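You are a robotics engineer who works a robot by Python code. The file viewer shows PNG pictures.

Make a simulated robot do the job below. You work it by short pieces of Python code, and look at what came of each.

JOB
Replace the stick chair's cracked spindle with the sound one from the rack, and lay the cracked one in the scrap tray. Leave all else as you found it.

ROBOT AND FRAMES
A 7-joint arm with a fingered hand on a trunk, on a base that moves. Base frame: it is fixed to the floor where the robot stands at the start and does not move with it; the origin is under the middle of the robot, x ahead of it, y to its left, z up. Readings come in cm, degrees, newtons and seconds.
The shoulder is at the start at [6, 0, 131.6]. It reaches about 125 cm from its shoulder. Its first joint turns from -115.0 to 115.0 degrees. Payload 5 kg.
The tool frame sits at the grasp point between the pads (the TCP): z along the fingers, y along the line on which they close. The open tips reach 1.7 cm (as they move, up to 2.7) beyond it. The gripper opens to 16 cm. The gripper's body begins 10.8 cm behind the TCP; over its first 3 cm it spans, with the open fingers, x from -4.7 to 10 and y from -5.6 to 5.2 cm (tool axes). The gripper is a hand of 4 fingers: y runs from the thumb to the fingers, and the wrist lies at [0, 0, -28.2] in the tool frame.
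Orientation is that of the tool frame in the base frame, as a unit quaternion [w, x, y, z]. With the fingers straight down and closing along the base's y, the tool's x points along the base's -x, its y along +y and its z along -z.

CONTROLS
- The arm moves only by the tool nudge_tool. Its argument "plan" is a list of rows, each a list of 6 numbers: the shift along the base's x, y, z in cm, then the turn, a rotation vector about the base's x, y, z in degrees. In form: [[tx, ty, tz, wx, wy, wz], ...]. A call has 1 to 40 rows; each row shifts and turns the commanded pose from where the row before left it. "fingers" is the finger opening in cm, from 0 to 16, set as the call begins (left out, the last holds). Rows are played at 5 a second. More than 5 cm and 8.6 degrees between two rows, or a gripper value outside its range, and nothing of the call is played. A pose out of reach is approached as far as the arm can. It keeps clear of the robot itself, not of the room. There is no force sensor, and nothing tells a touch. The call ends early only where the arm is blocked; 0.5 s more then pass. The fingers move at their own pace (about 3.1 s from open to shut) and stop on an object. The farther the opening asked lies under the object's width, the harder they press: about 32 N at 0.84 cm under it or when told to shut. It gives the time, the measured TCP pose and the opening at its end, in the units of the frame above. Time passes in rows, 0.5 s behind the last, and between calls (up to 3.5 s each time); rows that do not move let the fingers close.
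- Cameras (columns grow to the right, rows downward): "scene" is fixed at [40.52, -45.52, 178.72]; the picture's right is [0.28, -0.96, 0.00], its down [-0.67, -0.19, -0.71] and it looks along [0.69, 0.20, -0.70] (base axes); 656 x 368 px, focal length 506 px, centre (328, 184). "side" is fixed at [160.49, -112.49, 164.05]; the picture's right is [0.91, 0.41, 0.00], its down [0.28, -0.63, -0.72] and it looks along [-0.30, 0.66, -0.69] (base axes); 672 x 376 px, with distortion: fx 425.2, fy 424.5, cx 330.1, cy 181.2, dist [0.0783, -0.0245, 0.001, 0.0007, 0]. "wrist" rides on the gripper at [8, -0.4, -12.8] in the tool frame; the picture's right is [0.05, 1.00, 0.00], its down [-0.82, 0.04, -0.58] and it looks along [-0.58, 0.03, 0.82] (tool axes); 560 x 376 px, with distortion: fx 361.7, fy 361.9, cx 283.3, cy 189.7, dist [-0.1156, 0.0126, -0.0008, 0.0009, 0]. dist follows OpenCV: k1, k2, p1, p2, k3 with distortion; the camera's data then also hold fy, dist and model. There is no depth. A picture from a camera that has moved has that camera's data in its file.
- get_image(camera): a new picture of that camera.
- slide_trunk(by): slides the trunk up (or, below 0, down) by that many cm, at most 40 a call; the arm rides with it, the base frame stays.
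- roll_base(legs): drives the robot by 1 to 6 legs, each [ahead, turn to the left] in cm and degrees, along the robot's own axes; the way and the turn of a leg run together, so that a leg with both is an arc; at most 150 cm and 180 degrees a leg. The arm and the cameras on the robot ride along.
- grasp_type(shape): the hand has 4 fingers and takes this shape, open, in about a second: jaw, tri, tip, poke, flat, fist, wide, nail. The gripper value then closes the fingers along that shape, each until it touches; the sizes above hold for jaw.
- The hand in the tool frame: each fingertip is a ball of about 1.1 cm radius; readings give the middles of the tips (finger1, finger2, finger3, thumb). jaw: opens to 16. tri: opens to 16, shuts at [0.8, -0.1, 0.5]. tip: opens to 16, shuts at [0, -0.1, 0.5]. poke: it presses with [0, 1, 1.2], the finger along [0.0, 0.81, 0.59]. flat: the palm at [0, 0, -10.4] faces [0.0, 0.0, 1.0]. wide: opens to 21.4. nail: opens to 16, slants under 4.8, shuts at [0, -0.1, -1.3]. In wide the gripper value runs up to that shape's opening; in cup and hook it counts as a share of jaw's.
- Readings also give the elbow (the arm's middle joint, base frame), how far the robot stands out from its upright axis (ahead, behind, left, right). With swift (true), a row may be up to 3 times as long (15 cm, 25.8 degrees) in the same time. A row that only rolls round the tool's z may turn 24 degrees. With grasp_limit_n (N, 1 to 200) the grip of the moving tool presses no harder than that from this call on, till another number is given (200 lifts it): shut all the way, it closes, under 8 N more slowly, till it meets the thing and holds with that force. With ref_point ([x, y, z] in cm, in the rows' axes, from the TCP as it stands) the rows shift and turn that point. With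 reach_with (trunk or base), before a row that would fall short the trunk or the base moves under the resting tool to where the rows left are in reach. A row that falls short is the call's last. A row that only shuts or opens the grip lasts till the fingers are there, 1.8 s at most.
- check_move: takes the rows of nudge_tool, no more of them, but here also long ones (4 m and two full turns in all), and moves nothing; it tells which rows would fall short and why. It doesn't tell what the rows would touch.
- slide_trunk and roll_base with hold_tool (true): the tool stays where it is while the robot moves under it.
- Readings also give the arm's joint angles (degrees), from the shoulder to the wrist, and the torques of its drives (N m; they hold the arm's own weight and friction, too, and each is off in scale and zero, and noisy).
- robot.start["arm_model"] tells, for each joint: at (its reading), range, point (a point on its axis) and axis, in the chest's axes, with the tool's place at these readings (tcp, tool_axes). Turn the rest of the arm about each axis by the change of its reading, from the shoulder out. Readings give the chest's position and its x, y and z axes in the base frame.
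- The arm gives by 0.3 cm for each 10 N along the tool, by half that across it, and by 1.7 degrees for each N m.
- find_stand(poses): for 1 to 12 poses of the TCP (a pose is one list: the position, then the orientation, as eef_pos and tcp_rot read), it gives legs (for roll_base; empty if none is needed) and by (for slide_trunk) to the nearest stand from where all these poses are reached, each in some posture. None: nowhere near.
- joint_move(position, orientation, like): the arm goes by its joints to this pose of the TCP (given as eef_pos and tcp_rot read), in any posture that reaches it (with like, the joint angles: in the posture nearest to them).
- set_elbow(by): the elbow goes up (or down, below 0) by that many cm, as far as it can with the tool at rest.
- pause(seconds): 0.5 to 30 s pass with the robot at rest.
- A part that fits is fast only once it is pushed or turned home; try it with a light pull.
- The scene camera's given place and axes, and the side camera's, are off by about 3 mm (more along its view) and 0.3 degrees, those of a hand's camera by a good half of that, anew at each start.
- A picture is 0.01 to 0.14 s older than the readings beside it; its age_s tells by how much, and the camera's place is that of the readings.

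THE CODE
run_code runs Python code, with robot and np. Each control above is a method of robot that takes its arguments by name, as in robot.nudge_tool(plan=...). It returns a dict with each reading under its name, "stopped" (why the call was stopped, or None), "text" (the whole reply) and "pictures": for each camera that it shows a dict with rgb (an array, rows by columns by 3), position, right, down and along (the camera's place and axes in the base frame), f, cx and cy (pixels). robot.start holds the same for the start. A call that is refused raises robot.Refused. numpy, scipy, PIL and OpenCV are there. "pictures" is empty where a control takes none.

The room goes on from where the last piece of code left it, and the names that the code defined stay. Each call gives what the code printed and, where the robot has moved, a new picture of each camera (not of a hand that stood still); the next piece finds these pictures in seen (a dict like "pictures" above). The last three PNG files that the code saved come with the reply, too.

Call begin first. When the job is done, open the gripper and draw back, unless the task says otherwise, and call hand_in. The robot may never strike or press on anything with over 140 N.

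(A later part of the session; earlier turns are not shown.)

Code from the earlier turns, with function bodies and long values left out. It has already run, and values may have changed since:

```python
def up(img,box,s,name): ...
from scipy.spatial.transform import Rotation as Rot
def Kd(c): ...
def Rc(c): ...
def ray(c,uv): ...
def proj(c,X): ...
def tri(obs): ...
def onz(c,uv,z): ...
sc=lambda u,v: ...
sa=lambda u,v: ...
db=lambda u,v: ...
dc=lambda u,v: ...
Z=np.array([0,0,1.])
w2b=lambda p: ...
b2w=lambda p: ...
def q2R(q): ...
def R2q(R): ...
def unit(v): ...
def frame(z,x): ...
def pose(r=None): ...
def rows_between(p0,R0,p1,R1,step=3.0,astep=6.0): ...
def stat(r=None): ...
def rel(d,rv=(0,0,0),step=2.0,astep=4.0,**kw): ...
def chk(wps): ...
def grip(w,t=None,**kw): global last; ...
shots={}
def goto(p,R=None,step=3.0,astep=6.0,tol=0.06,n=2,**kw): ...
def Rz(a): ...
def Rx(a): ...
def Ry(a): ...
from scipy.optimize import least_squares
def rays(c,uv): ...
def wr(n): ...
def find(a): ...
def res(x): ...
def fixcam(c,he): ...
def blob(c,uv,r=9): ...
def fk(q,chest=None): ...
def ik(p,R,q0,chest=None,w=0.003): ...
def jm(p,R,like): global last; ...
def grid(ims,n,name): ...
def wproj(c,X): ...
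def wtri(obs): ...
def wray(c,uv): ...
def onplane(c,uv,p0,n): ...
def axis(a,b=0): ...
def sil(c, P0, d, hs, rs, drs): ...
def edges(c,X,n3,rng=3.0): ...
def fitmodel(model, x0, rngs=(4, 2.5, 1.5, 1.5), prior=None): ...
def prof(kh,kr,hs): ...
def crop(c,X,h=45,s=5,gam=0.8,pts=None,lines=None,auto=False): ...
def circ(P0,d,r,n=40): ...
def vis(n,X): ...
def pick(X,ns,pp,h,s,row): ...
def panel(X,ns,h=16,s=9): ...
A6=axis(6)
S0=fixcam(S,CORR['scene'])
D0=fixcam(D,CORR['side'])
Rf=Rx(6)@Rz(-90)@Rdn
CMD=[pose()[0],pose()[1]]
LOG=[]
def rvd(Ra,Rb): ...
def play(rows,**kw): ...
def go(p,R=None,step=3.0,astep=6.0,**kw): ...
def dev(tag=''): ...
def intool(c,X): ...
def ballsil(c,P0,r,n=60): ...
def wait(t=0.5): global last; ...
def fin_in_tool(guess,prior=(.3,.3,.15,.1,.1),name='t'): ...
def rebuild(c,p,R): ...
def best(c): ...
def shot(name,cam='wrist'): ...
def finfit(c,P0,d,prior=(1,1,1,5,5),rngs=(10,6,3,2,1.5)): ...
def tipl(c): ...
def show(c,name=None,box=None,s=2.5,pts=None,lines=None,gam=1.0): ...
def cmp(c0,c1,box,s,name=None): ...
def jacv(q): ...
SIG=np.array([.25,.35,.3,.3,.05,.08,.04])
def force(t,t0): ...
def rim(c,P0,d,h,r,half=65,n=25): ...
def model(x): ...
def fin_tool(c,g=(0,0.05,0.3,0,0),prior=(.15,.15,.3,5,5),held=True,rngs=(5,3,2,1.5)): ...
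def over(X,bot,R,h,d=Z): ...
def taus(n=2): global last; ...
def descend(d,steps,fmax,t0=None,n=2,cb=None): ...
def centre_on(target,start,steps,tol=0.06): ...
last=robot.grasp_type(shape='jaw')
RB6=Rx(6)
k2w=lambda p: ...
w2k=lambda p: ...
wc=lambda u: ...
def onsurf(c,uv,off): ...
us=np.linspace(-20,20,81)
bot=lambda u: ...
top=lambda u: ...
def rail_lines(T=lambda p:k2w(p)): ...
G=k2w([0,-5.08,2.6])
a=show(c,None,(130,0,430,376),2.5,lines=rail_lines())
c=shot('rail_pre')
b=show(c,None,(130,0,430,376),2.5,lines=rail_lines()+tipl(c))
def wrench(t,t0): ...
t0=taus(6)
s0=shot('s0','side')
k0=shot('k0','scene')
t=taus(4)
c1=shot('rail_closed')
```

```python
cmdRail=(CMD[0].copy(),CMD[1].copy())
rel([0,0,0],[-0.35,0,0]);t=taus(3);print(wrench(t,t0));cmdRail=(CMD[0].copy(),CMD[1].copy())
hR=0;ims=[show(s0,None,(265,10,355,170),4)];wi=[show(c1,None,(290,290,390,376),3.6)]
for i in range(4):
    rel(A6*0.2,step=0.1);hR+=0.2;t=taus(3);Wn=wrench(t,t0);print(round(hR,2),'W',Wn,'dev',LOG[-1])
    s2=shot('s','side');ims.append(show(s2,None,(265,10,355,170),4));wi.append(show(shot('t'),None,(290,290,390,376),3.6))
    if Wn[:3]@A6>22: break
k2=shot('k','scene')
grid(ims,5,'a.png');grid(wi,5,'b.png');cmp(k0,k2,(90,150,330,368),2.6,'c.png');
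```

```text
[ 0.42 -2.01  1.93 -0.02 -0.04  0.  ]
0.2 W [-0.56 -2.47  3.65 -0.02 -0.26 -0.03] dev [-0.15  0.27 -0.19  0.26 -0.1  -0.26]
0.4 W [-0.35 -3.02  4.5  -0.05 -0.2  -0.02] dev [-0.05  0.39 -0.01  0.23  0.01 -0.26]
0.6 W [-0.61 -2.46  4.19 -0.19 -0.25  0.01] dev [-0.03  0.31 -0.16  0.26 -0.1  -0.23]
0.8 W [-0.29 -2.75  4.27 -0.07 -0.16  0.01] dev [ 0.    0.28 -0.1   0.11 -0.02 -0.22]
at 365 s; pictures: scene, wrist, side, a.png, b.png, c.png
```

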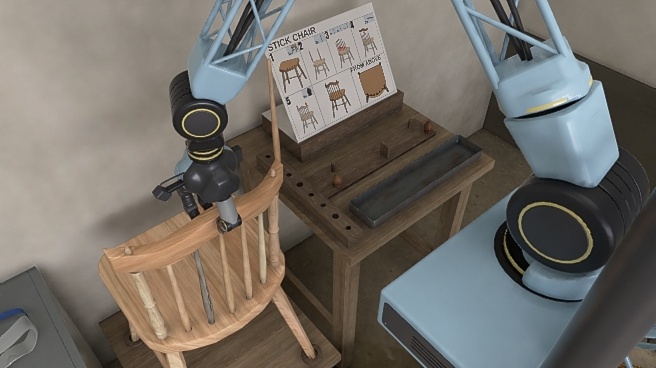

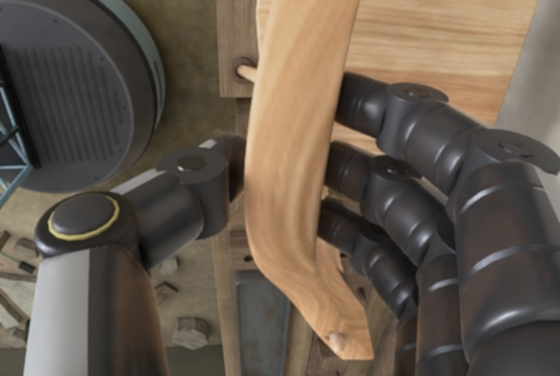

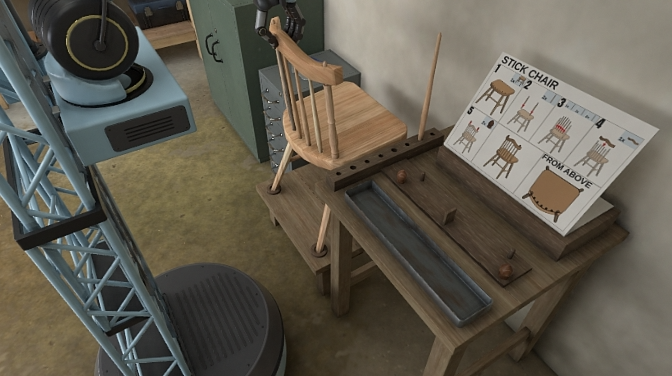

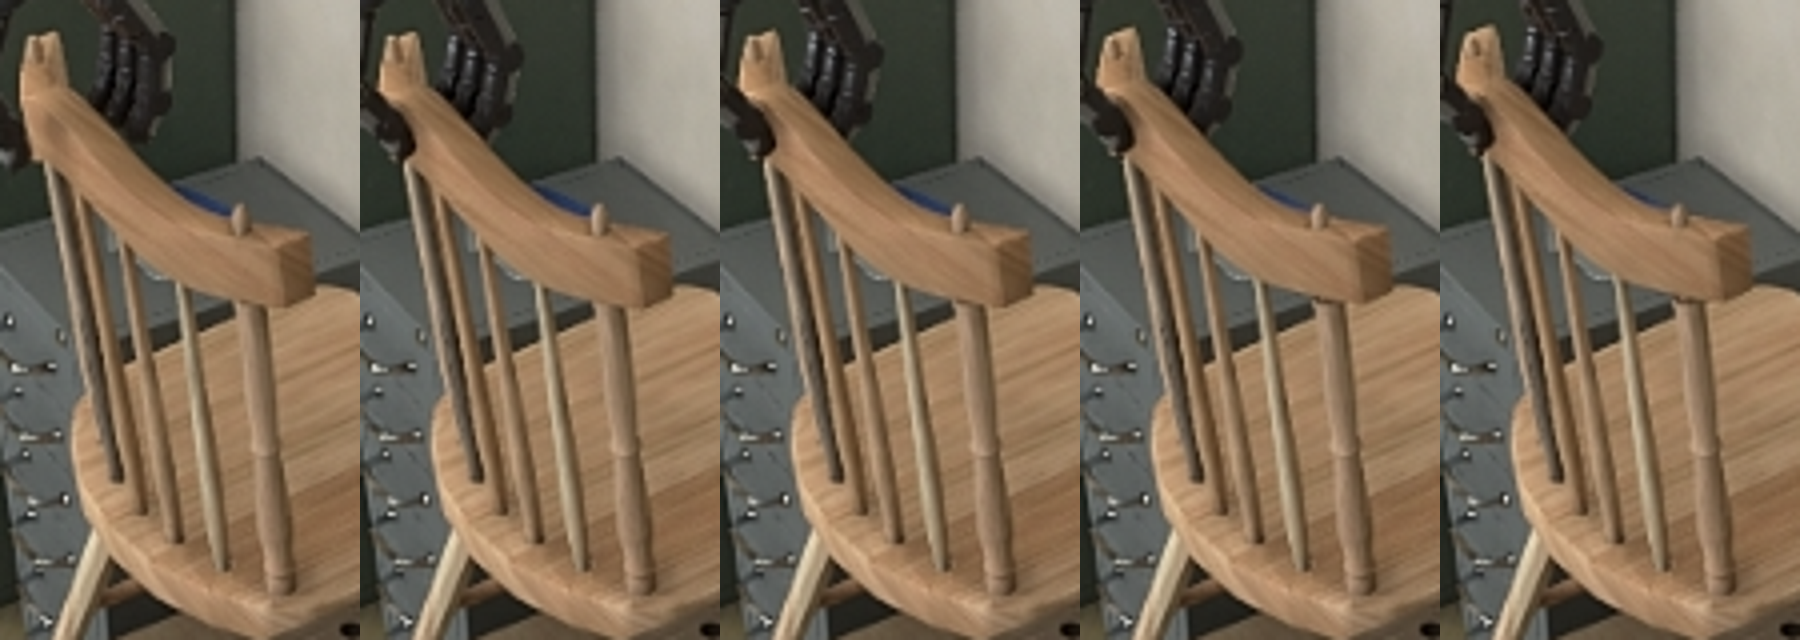

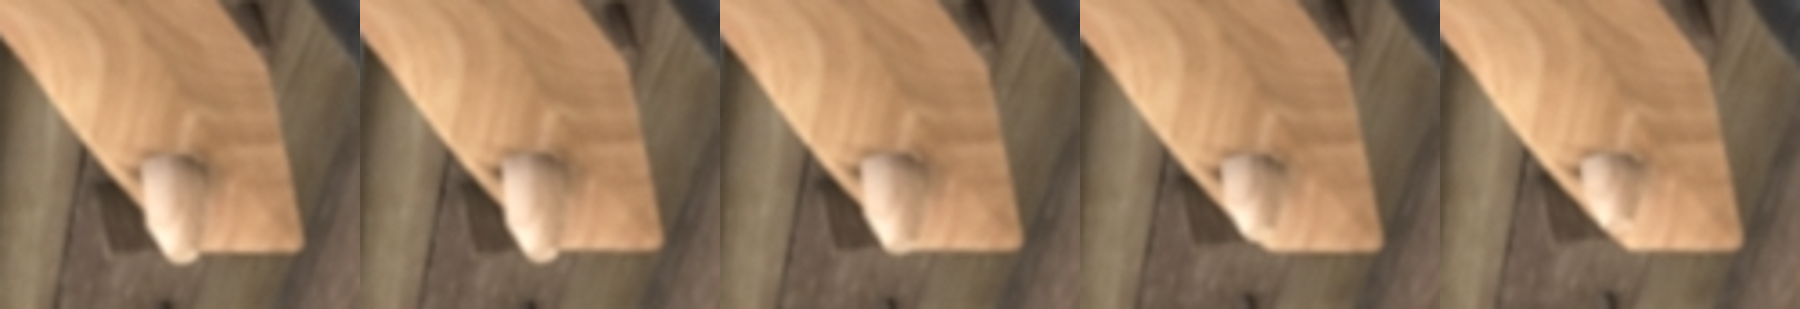

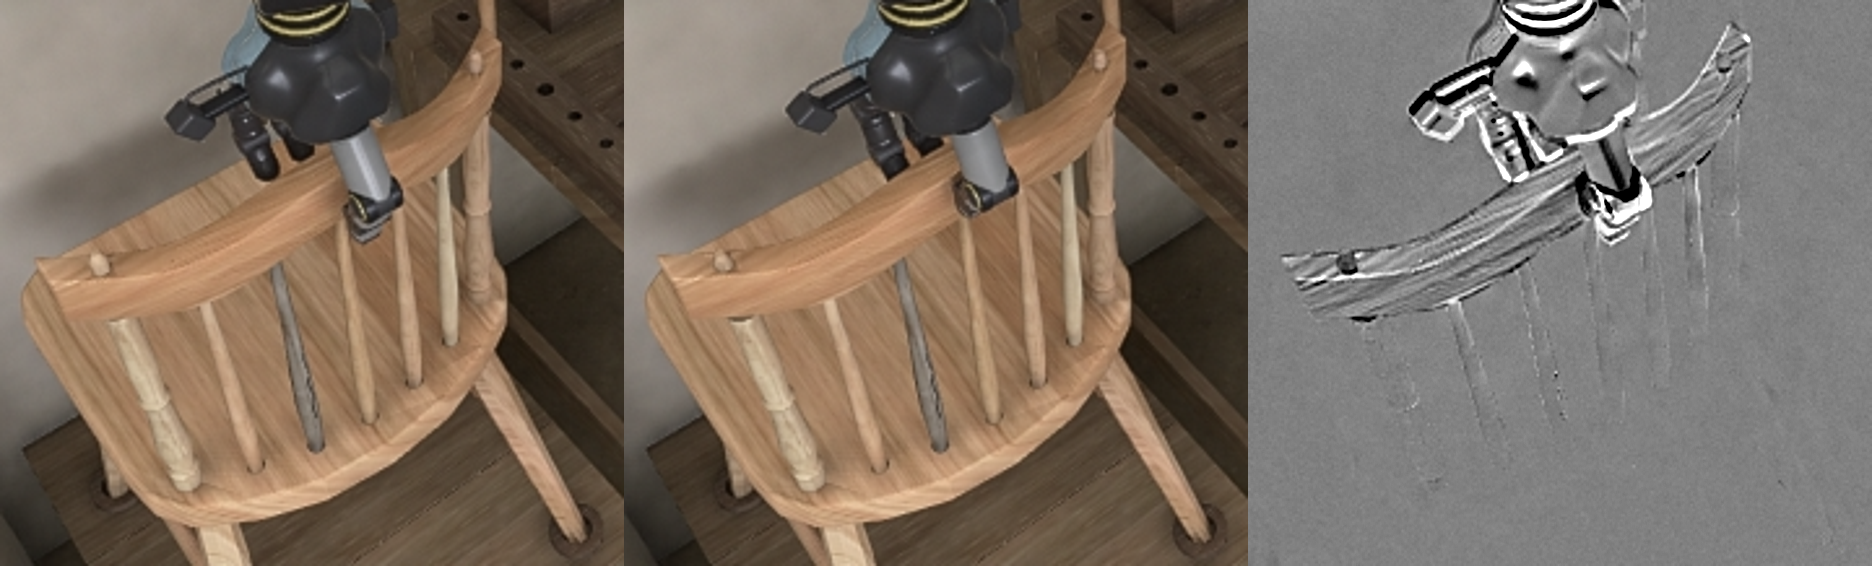

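```python
TL=[];TAG=['railpost']
def taus(n=2):
    global last
    t=[]
    for i in range(n): last=robot.pause(seconds=0.5);t.append(last['joint torques'])
    TL.append((TAG[0],np.array(last['joint angles']),np.mean(t,0),n))
    return np.mean(t,0)
rel([0,0.14,0]);t=taus(3);print(wrench(t,t0))
RP=[];ims=[];wi=[]
for i in range(5):
    rel(A6*0.5,step=0.15);hR+=0.5;t=taus(3);Wn=wrench(t,t0);print(round(hR,2),'W',Wn,'dev',LOG[-1])
    s2=shot('s','side');c=shot('railup%.1f'%hR);RP.append((hR,CMD[0].copy(),c['pose']));ims.append(show(s2,None,(265,0,355,170),4));wi.append(show(c,None,(290,290,390,376),3.6))
    if Wn[:3]@A6>12: break
k2=shot('k','scene')
grid(ims,5,'a.png');grid(wi,5,'b.png');cmp(k0,k2,(90,150,330,368),2.6,'c.png');
```

```text
[-0.57 -1.15  3.13 -0.15 -0.19 -0.04]
1.3 W [-0.69 -0.61  3.69 -0.09 -0.16 -0.02] dev [-0.02  0.25 -0.11  0.15 -0.13 -0.23]
1.8 W [-0.89  0.22  5.93 -0.42 -0.31 -0.03] dev [-0.22  0.27  0.09  0.04 -0.17 -0.23]
2.3 W [-1.41  1.31  4.78 -0.64 -0.44 -0.03] dev [-0.19  0.33 -0.02  0.04 -0.17 -0.23]
2.8 W [-1.59  1.49  3.5  -0.52 -0.38 -0.08] dev [-0.16  0.21  0.05  0.04 -0.17 -0.23]
3.3 W [-2.12  2.15  3.48 -0.85 -0.52 -0.05] dev [-0.13  0.22 -0.1   0.15 -0.13 -0.23]
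at 380 s; pictures: scene, wrist, side, a.png, b.png, c.png
```

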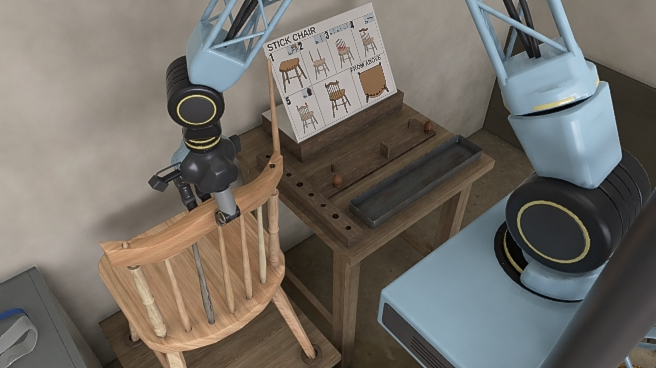

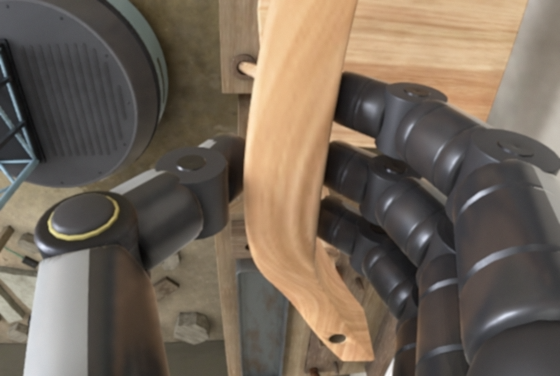

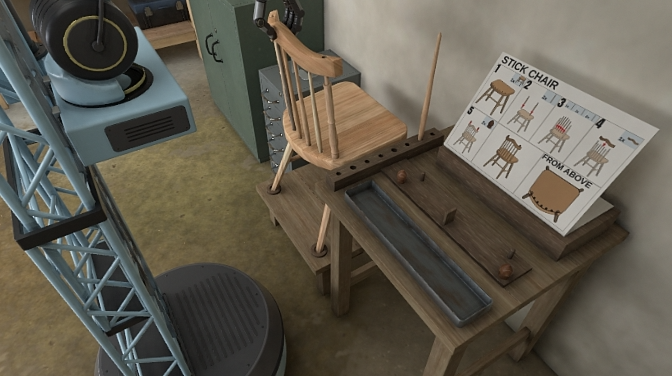

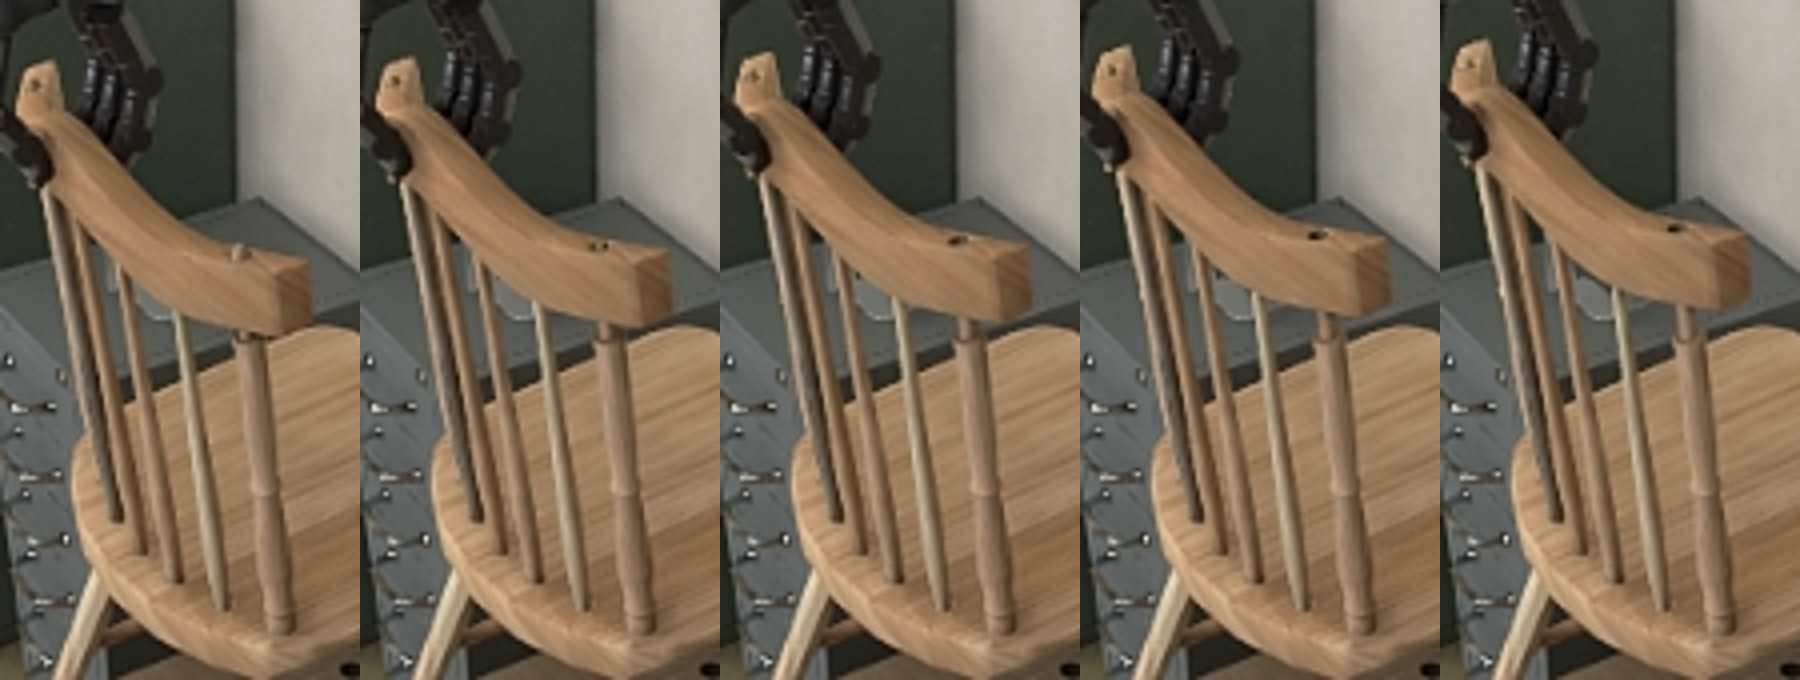

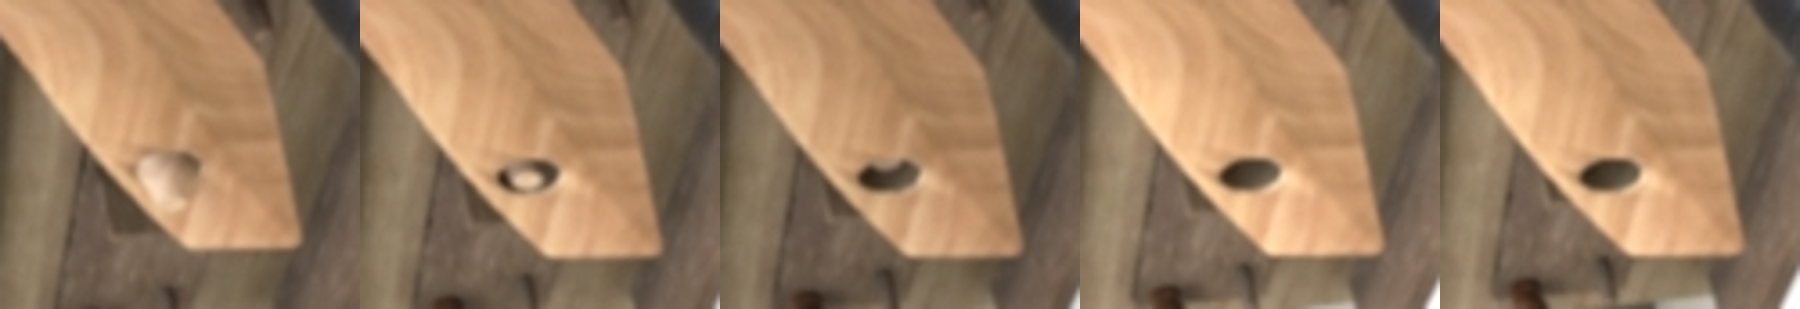

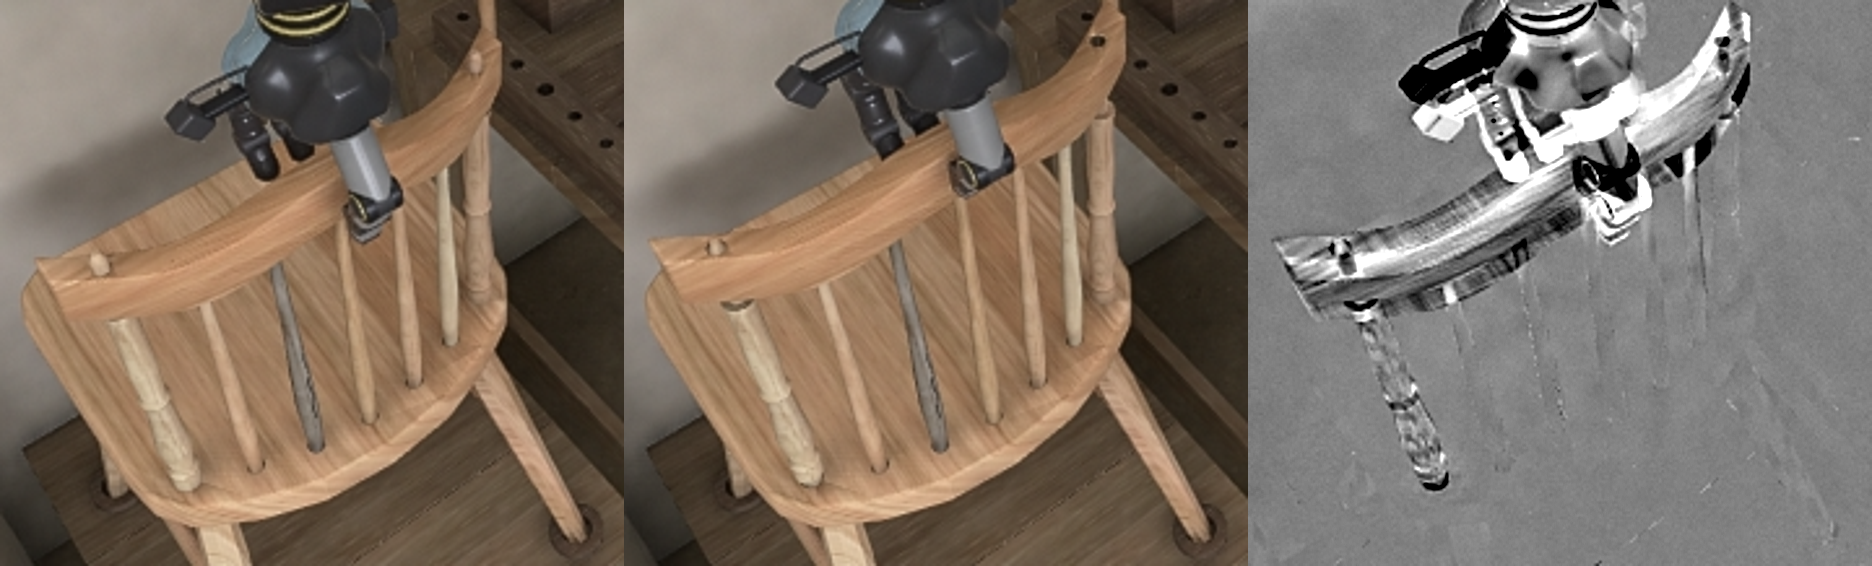

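```python
GD=[([53.7,45.6,8.3,118.9,-20.9,16.8,-117.9],[3.15,-33.21,1.96,-6.55,-0.33,0.18,0.31]),
([53.7,45.6,8.3,118.9,-20.9,16.8,-117.9],[3.35,-32.77,2.52,-6.91,-0.33,0.14,0.29]),
([53.8,45.5,8.4,118.9,-21.1,16.9,-117.7],[3.55,-33.44,1.92,-7.01,-0.4,0.2,0.3]),
([52.5,45.5,18.2,115.0,-17.9,10.1,-113.7],[3.6,-33.68,4.41,-8.47,-0.24,-0.47,0.27]),
([21.6,72.7,2.2,94.9,-11.2,12.6,-100.5],[3.72,-40.77,0.58,-6.29,-0.29,0.24,0.34]),
([44.6,80.3,8.6,70.1,-16.6,30.6,-118.8],[3.26,-45.29,2.49,-9.78,-0.31,0.07,0.28]),
([22.0,59.4,1.1,113.7,-6.0,6.6,-105.5],[3.12,-35.96,0.08,-4.79,-0.36,0.23,0.28]),
([-19.0,40.5,-3.9,131.8,6.7,-1.5,-80.8],[3.56,-29.22,-0.62,-4.99,-0.4,-0.41,0.2]),
([-25.5,59.5,-0.8,145.3,17.4,-63.1,-78.0],[3.44,-29.55,-1.19,2.99,-0.24,-1.62,0.29]),
([-41.9,58.6,10.7,139.6,43.1,-59.5,-81.7],[3.51,-30.59,1.36,1.11,-0.25,-1.67,0.38]),
([-48.5,57.4,11.0,119.1,62.6,-45.7,-101.7],[3.93,-35.53,2.42,-4.17,-0.57,-1.57,0.41]),
([-23.6,51.4,27.4,108.6,116.2,-31.1,-171.9],[2.78,-35.82,8.24,-8.57,-0.42,0.03,0.26]),
([14.6,84.7,78.7,112.5,90.0,-77.6,-172.3],[3.47,-33.22,21.49,-1.62,-0.36,0.28,0.27]),
([-33.1,38.2,0.5,113.3,-0.4,28.3,-56.5],[3.92,-31.98,-0.62,-10.17,-0.4,0.12,0.27]),
([-32.9,15.3,0.8,102.6,-0.2,61.9,-56.2],[3.1,-24.92,-0.05,-15.45,-0.35,-0.05,0.33]),
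([14.4,35.0,43.5,114.5,10.1,27.2,-167.7],[3.1,-27.69,9.06,-11.61,0.09,-0.18,0.32]),
([69.4,60.5,81.3,116.3,-32.2,51.5,-157.1],[3.63,-28.0,18.99,-7.44,0.4,-0.45,0.33]),
([69.5,71.9,75.2,117.0,-39.6,46.7,-158.9],[3.69,-30.06,20.58,-3.61,0.42,-0.44,0.29]),
([74.0,89.4,68.5,108.0,-54.6,52.2,-166.6],[3.09,-33.29,20.77,0.99,0.48,-0.25,0.34]),
([34.5,26.4,52.5,119.5,-28.5,47.4,-25.2],[3.42,-21.98,7.5,-12.5,-0.38,0.06,0.19]),
([14.5,23.2,32.5,122.9,-25.4,34.1,35.9],[3.13,-23.61,4.2,-12.09,-0.52,-0.17,0.22]),
([14.5,23.2,32.5,122.9,-25.4,34.2,35.9],[3.51,-24.22,4.48,-11.89,-0.4,-0.25,0.31]),
([8.1,31.3,25.2,123.8,-34.6,25.3,44.3],[3.42,-28.09,4.12,-9.66,-0.47,-0.28,0.3]),
([60.0,76.8,41.6,63.6,-50.2,56.6,-105.0],[3.91,-45.9,12.54,-9.55,-0.34,0.12,0.29]),
([-17.1,38.7,33.8,99.1,-34.3,48.0,67.3],[3.68,-33.37,7.15,-13.08,-0.56,-0.11,0.31]),
([17.8,55.3,6.0,99.7,-12.4,25.7,86.9],[2.83,-39.81,1.14,-8.95,-0.44,-0.01,0.32]),
([4.0,15.9,43.2,109.8,-18.1,54.7,47.8],[3.57,-20.95,3.51,-15.21,-0.52,-0.27,0.27])]
def greg(q):
    p,R,P_,A_=fk(q)
    segs=[(1,P_[3]-P_[1],2),(3,P_[5]-P_[3],4),(5,R[:,2]*100,6),(5,R[:,0]*100,6),(5,R[:,1]*100,6)]
    Y=np.zeros((7,len(segs)))
    for k,(j0,vec,j1) in enumerate(segs):
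        for j in range(min(j1+1,7)): Y[j,k]=A_[j]@np.cross(vec/100,Z)
    return Y
def gfit():
    Ys=np.array([greg(np.array(q)) for q,_ in GD]);Ts=np.array([t for _,t in GD])
    def f(x): return np.r_[((x[5:12]*(Ys@x[:5])+x[12:]-Ts)/SIG).ravel(),(x[5:12]-1)/0.08]
    s=least_squares(f,np.r_[50,30,3,0,0,np.ones(7),np.zeros(7)]);print(s.x,(s.fun[:-7].reshape(-1,7)*SIG).std(0));return s.x
GX=gfit()
def grav(q): return GX[5:12]*(greg(np.array(q))@GX[:5])+GX[12:]
def wr_(q,t,off=0):
    J=jacv(q);return np.linalg.lstsq(J/SIG[:,None],((t-grav(q)-off)/GX[5:12])/SIG,rcond=None)[0]
for tag,q,t,n in TL: print(wr_(q,t))
print('t0',wr_(TL[0][1],t0))
```

```text
[79.61 30.09  4.1   0.09  0.14  1.    0.96  1.29  1.15  0.48  0.69  0.95  3.41  0.98 -0.16 -0.79 -0.21  0.09  0.27] [0.3  0.72 0.47 0.46 0.18 0.06 0.04]
[ 0.09 -1.44  4.21 -0.56  0.03 -0.02]
[ 0.4  -1.59  4.57 -0.06  0.15  0.01]
[ 0.76 -1.36  7.28 -0.26  0.12  0.01]
[ 0.57 -0.83  6.41 -0.27  0.08  0.02]
[ 0.76 -1.18  5.41  0.01  0.29 -0.02]
[ 0.6  -0.99  5.87 -0.28  0.26  0.03]
t0 [ 0.52 -0.59  0.47  0.04  0.12  0.01]
at 380 s; pictures: none, as the robot has not moved
```

```python
def W_(n=3):
    t=taus(n);return wr_(np.array(last['joint angles']),t)-WZ
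WZ=wr_(TL[0][1],t0)
def rot_about(Pw,rv,astep=0.3):
    Rr=Rot.from_rotvec(rv,degrees=True).as_matrix();Pw=np.array(Pw,float)
    return go(Pw+Rr@(CMD[0]-Pw),Rr@CMD[1],step=0.5,astep=astep)
ims=[show(shot('k','scene'),None,(95,215,215,360),3.5)]
for rv in [(0,0.35,0),(0,0.35,0)]:
    rot_about(k2w([0,0,hR-2.5]),rv);print(rv,W_(),LOG[-1]);ims.append(show(shot('k','scene'),None,(95,215,215,360),3.5))
grid(ims,3,'a.png')
```

```text
(0, 0.35, 0) [-0.01 -0.69  4.39 -0.02  0.26 -0.  ] [-0.1   0.19 -0.09  0.33 -0.31 -0.11]
(0, 0.35, 0) [-0.34  0.23  4.   -0.31  0.21 -0.01] [ 0.02  0.11 -0.01  0.12 -0.37 -0.1 ]
at 384 s; pictures: scene, wrist, side, a.png
```

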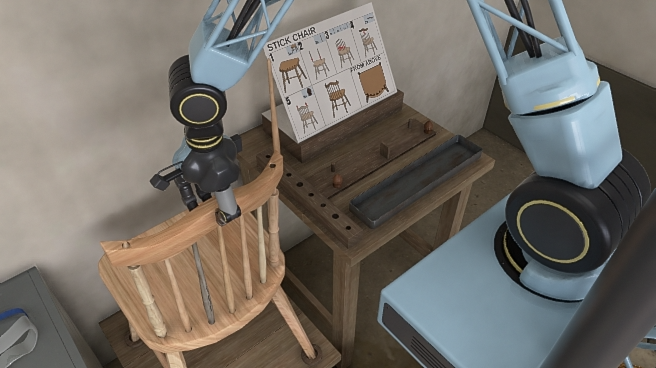

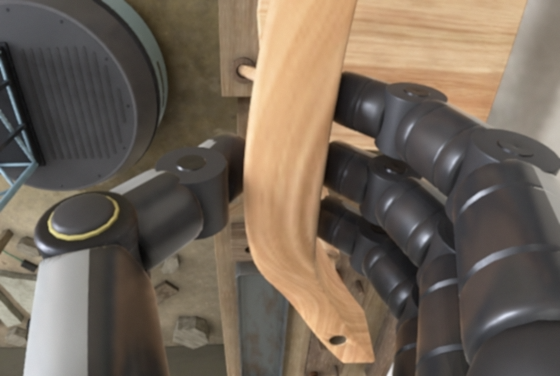

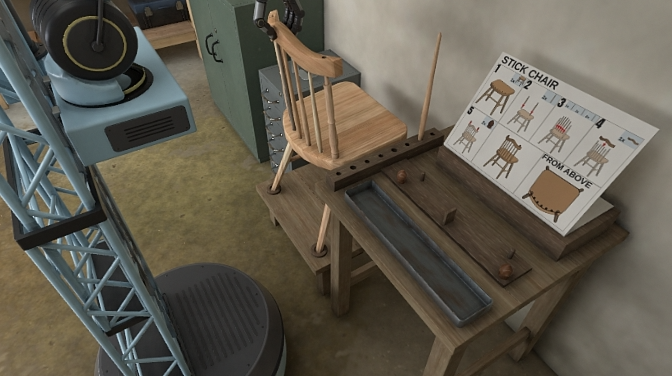

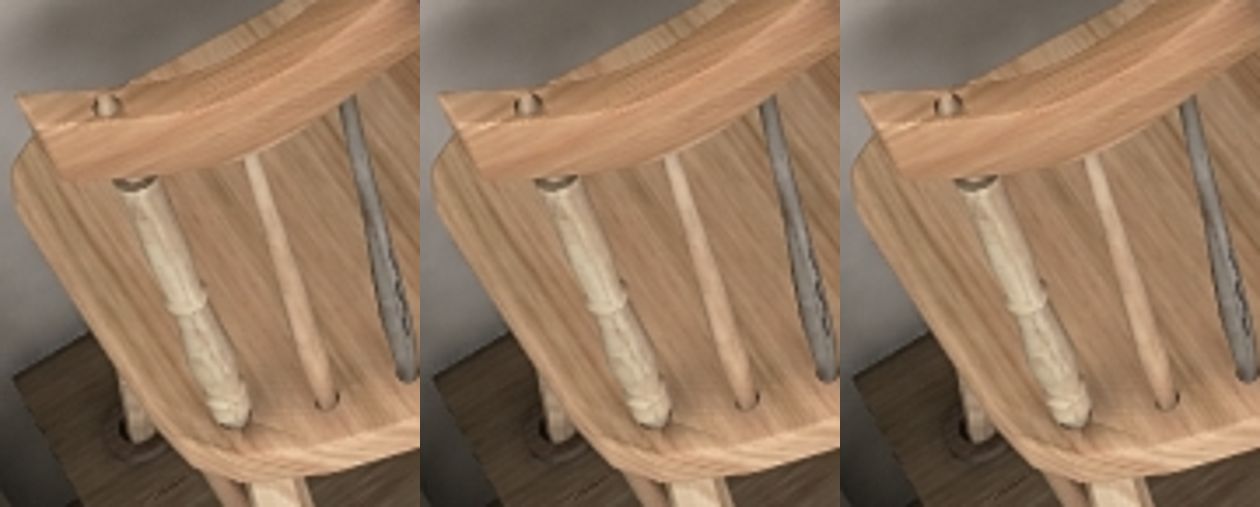

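```python
rot_about(k2w([0,0,hR-2.5]),(0,-0.7,0))
ims=[];wi=[]
for s_ in [0.7,0.7,0.5,0.4,0.4,0.3,0.3]:
    rel(-A6*s_,step=0.15);hR-=s_;Wn=W_(2);print(round(hR,2),'W',Wn,'dev',LOG[-1])
    ims.append(show(shot('k','scene'),None,(105,225,190,355),3));wi.append(show(shot('t'),None,(300,300,385,376),3))
    if Wn[2]<-10: break
grid([np.vstack([a,b]) for a,b in zip(ims,wi)],7,'a.png');cmp(k0,shots['k'],(90,150,330,368),2.6,'c.png');
```

```text
2.6 W [-0.23 -0.58  4.84 -0.23  0.15 -0.03] dev [-0.29  0.11  0.06  0.05  0.19 -0.1 ]
1.9 W [-0.41  0.49  3.   -0.47  0.    0.01] dev [-0.35  0.08  0.12  0.17  0.58  0.03]
1.4 W [-1.16  0.09  2.53 -0.42 -0.29 -0.01] dev [-0.23  0.1   0.05  0.06  0.55  0.02]
1.0 W [-0.99  0.1   2.27 -0.45 -0.26 -0.01] dev [-0.05  0.21  0.07  0.09  0.44 -0.09]
0.6 W [-0.14 -0.5   3.41 -0.35  0.03  0.09] dev [-0.04  0.21  0.03  0.09  0.44 -0.09]
0.3 W [-0.61 -0.57  3.86 -0.71 -0.16 -0.  ] dev [-0.06  0.16  0.08  0.12  0.33 -0.1 ]
-0.0 W [-0.16  0.22  1.03 -0.32  0.03  0.01] dev [-0.2   0.09  0.12  0.12  0.34 -0.21]
at 401 s; pictures: scene, wrist, side, a.png, c.png
```

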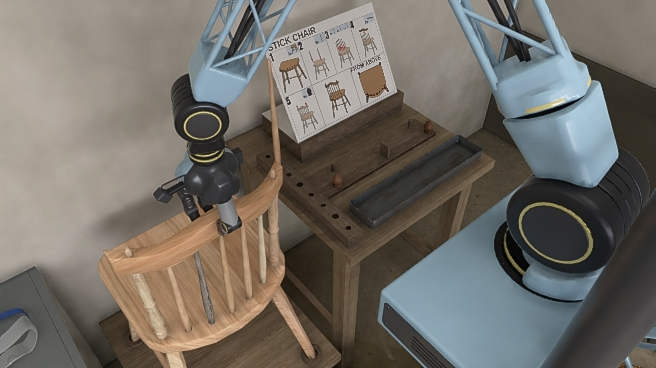

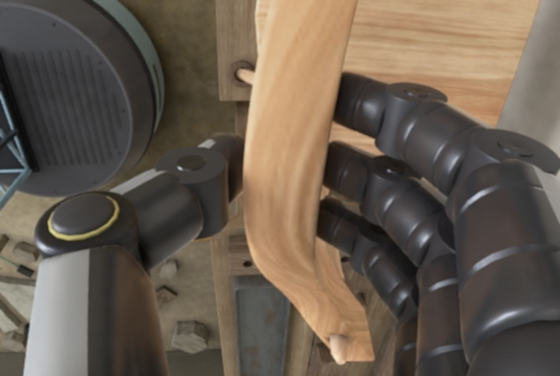

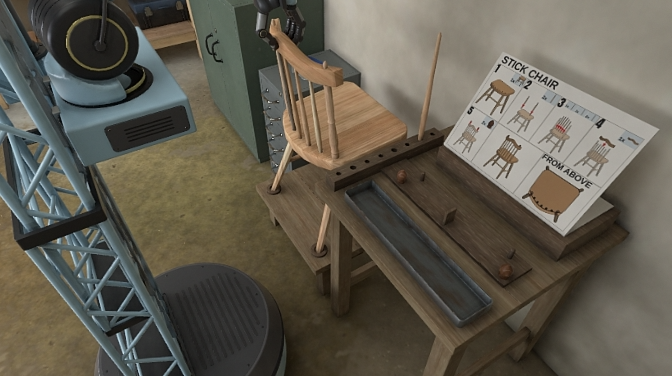

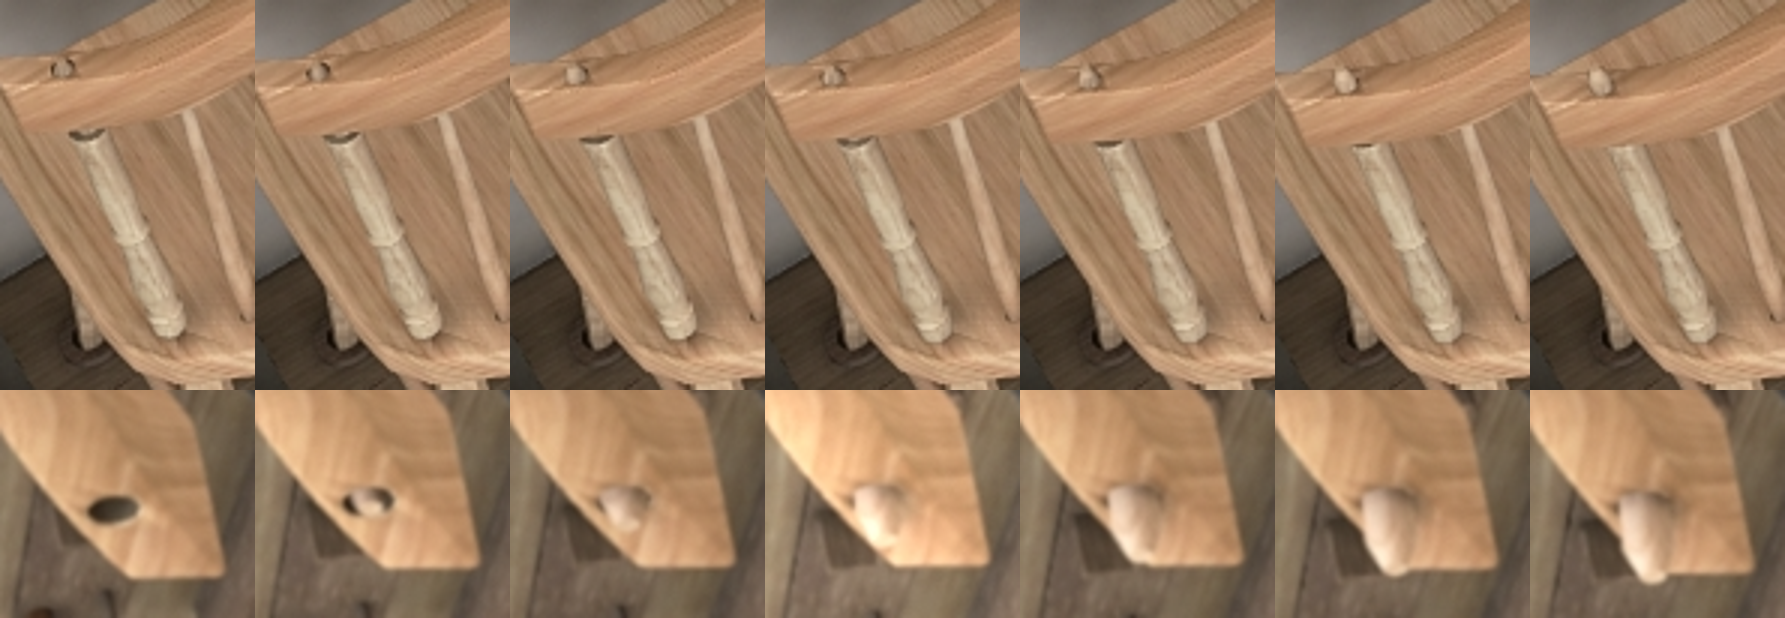

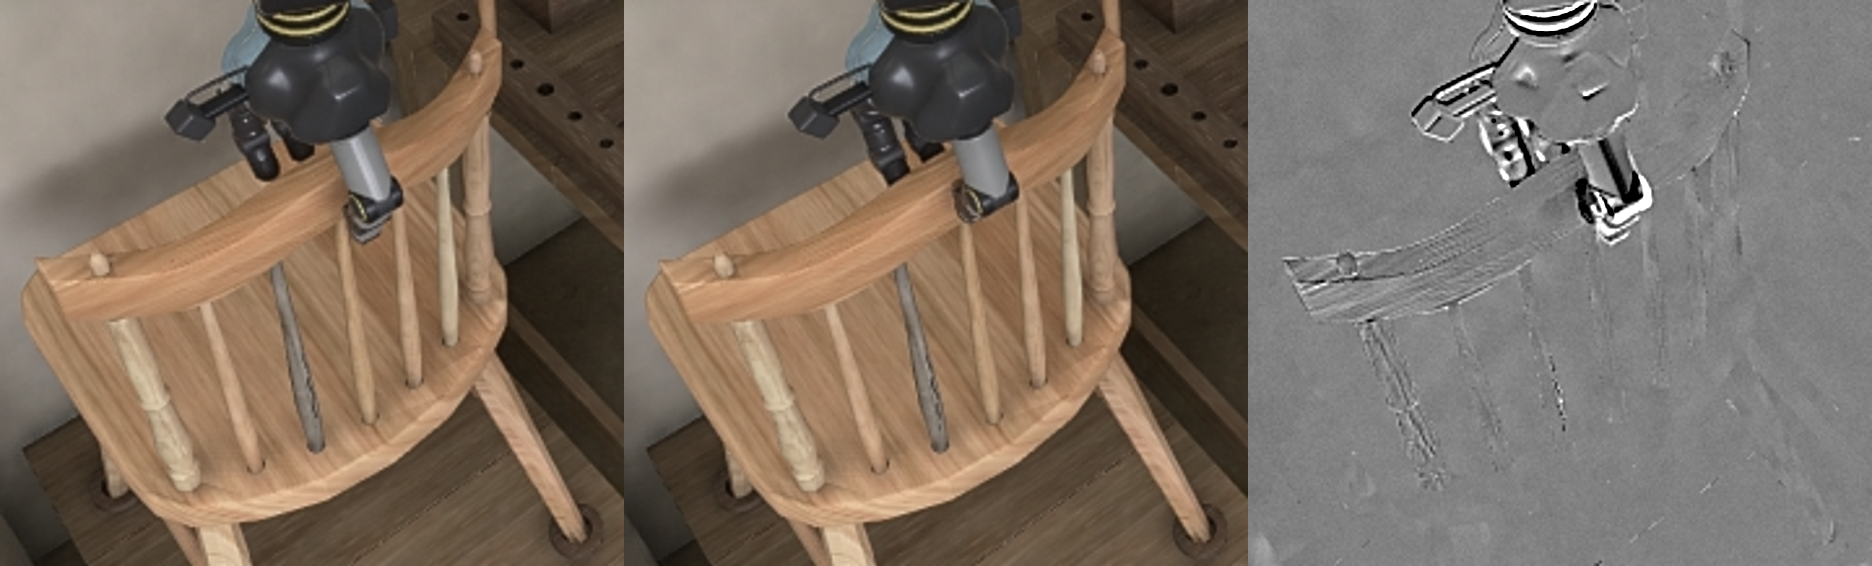

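```python
rel(-A6*0.2,step=0.1);print(W_(3));rel(A6*0.2,step=0.1)
grip(5,1.0);t0=taus(6);WZ=wr_(np.array(last['joint angles']),t0);print(WZ)
k1=shot('k1','scene');s1=shot('s1','side')
cmp(S0,k1,(90,150,330,368),2.6,'a.png');cmp(D0,s1,(255,0,415,180),3.5,'b.png');cmp(S0,k0,(90,150,330,368),2.6,'c.png');
```

```text
[-0.48  0.45 -2.46 -0.2  -0.06  0.03]
[ 0.41 -0.24  0.19 -0.11  0.15  0.  ]
at 409 s; pictures: scene, wrist, side, a.png, b.png, c.png
```

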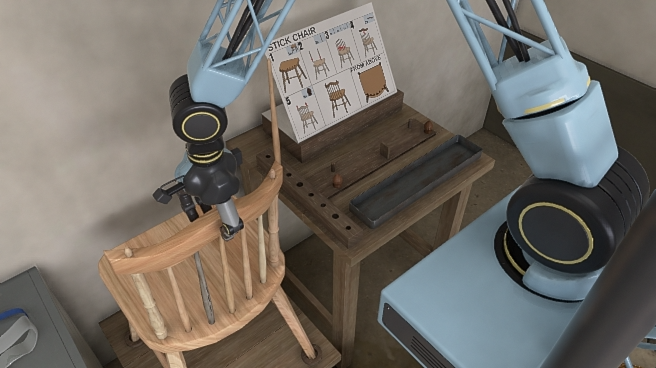

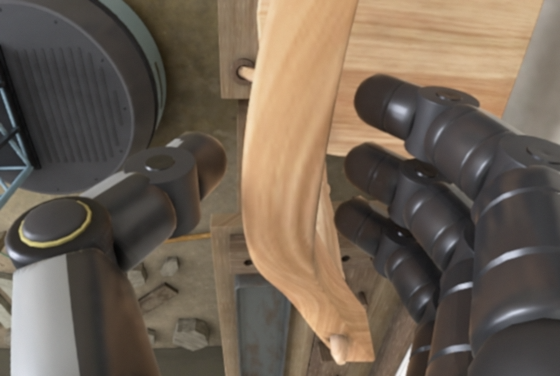

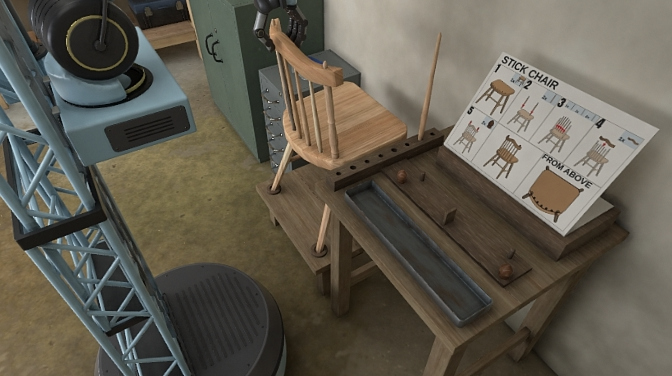

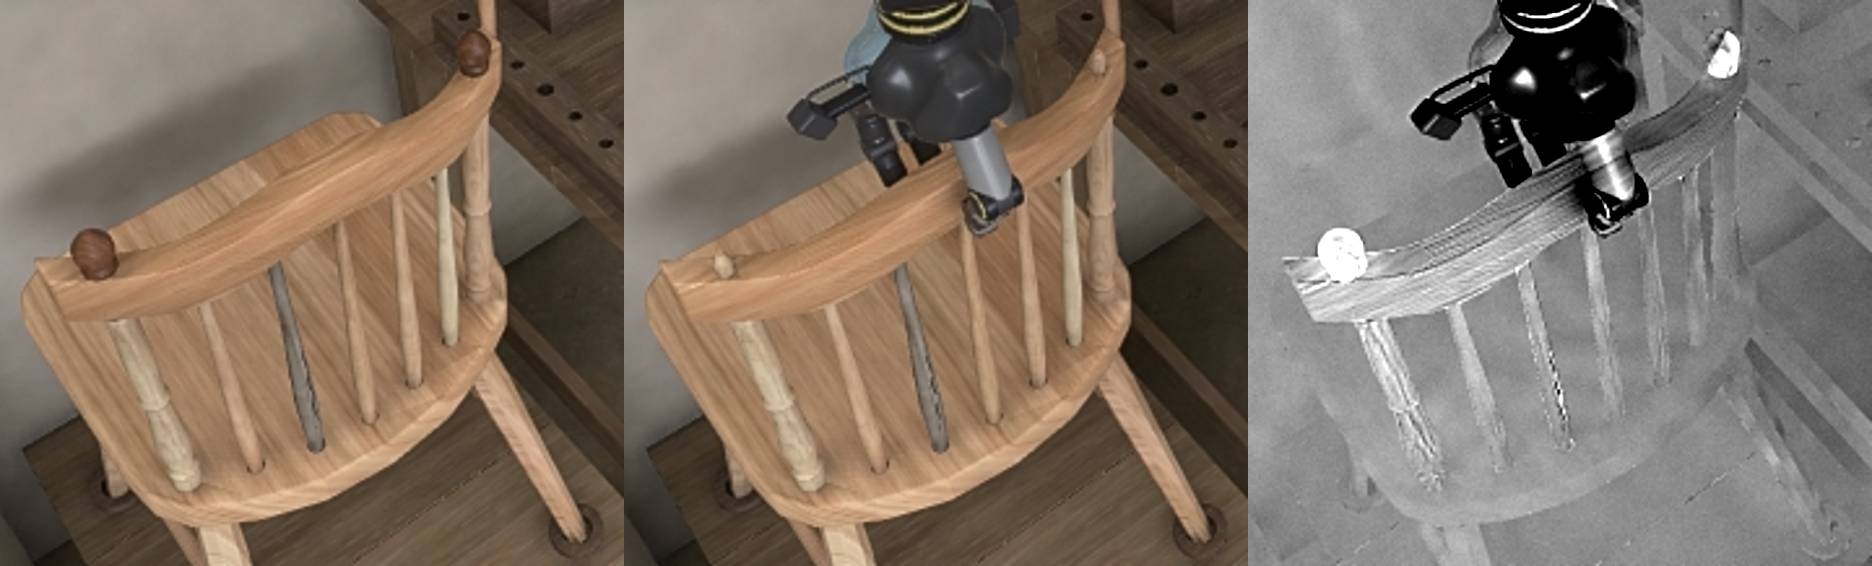

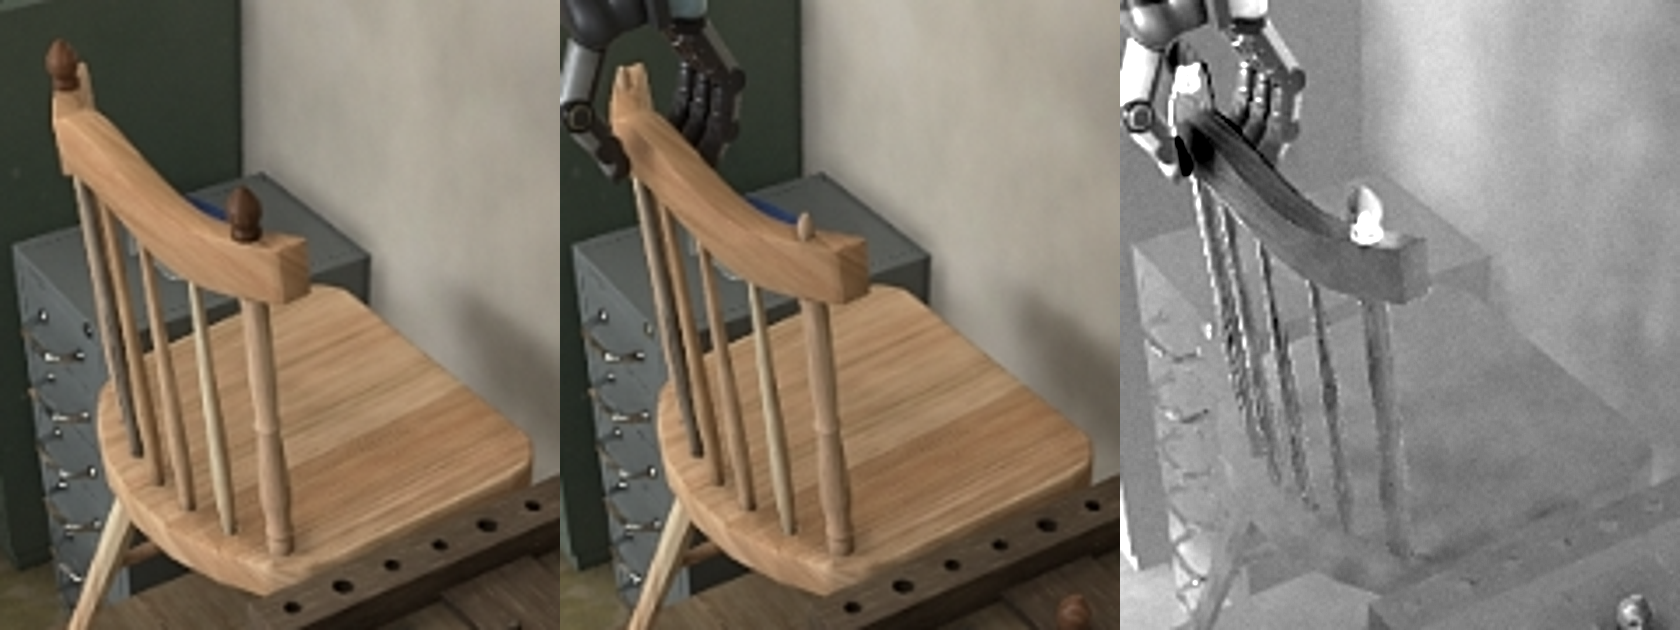

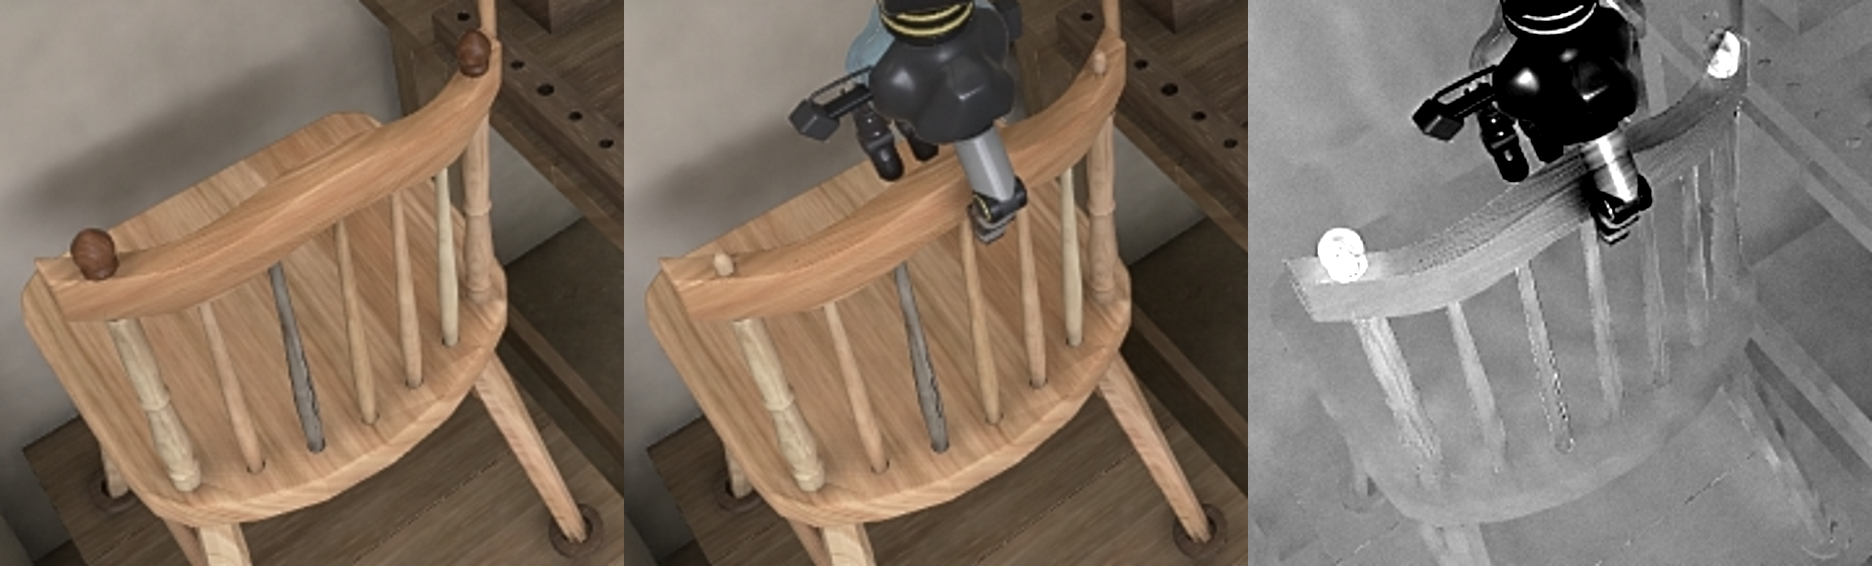

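```python
go(cmdRail[0]+[0.05,0.03,0],cmdRail[1]);wait();t0=taus(4);WZ=wr_(np.array(last['joint angles']),t0)
grip(0,1.5);print(W_(3),LOG[-1],last['fingertips'])
ims=[];tot=0
def dif(c0,c1,box,s):
    o=cmp(c0,c1,box,s);return o[:,2*o.shape[1]//3:]
for i in range(6):
    rel(-A6*0.17,step=0.1);tot+=0.17;Wn=W_(2);print(round(tot,2),'W',Wn,'dev',LOG[-1])
    k=shot('k','scene');ims.append(dif(k0,k,(95,215,195,360),3))
    if Wn[2]<-19: break
rel(A6*tot,step=0.15);print(W_(3));k=shot('k','scene');ims.append(dif(k0,k,(95,215,195,360),3))
grid(ims,4,'a.png')
```

```text
[-0.91 -1.89  2.16 -0.46  0.14  0.02] [-0.03  0.09 -0.04  0.01 -0.07 -0.01] [[2.9, 2.25, 0.62], [0.03, 2.32, 0.56], [-2.99, 2.32, 0.62], [0.05, -2.4, 0.37]]
0.17 W [ 0.24 -1.18  0.49 -0.18  0.39  0.06] dev [-0.04  0.2   0.09  0.12 -0.04 -0.  ]
0.34 W [ 0.01 -0.45 -2.25 -0.23  0.09  0.  ] dev [ 0.01  0.17  0.23  0.26 -0.11 -0.01]
0.51 W [-0.62  0.57 -7.24 -0.47  0.32  0.03] dev [-0.12  0.15  0.2   0.37 -0.08 -0.01]
0.68 W [ -1.36   1.08 -10.01  -0.51   0.15  -0.  ] dev [-0.15  0.11  0.35  0.37 -0.08 -0.01]
0.85 W [ -0.54   2.67 -14.33  -0.61   0.36   0.06] dev [-0.14  0.11  0.49  0.37 -0.08 -0.01]
1.02 W [ -0.69   1.24 -16.28  -0.33   0.5    0.07] dev [-0.18  0.06  0.8   0.33  0.03 -0.  ]
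[-0.9  -2.04  3.74 -0.84  0.43  0.06]
at 429 s; pictures: scene, wrist, side, a.png
```

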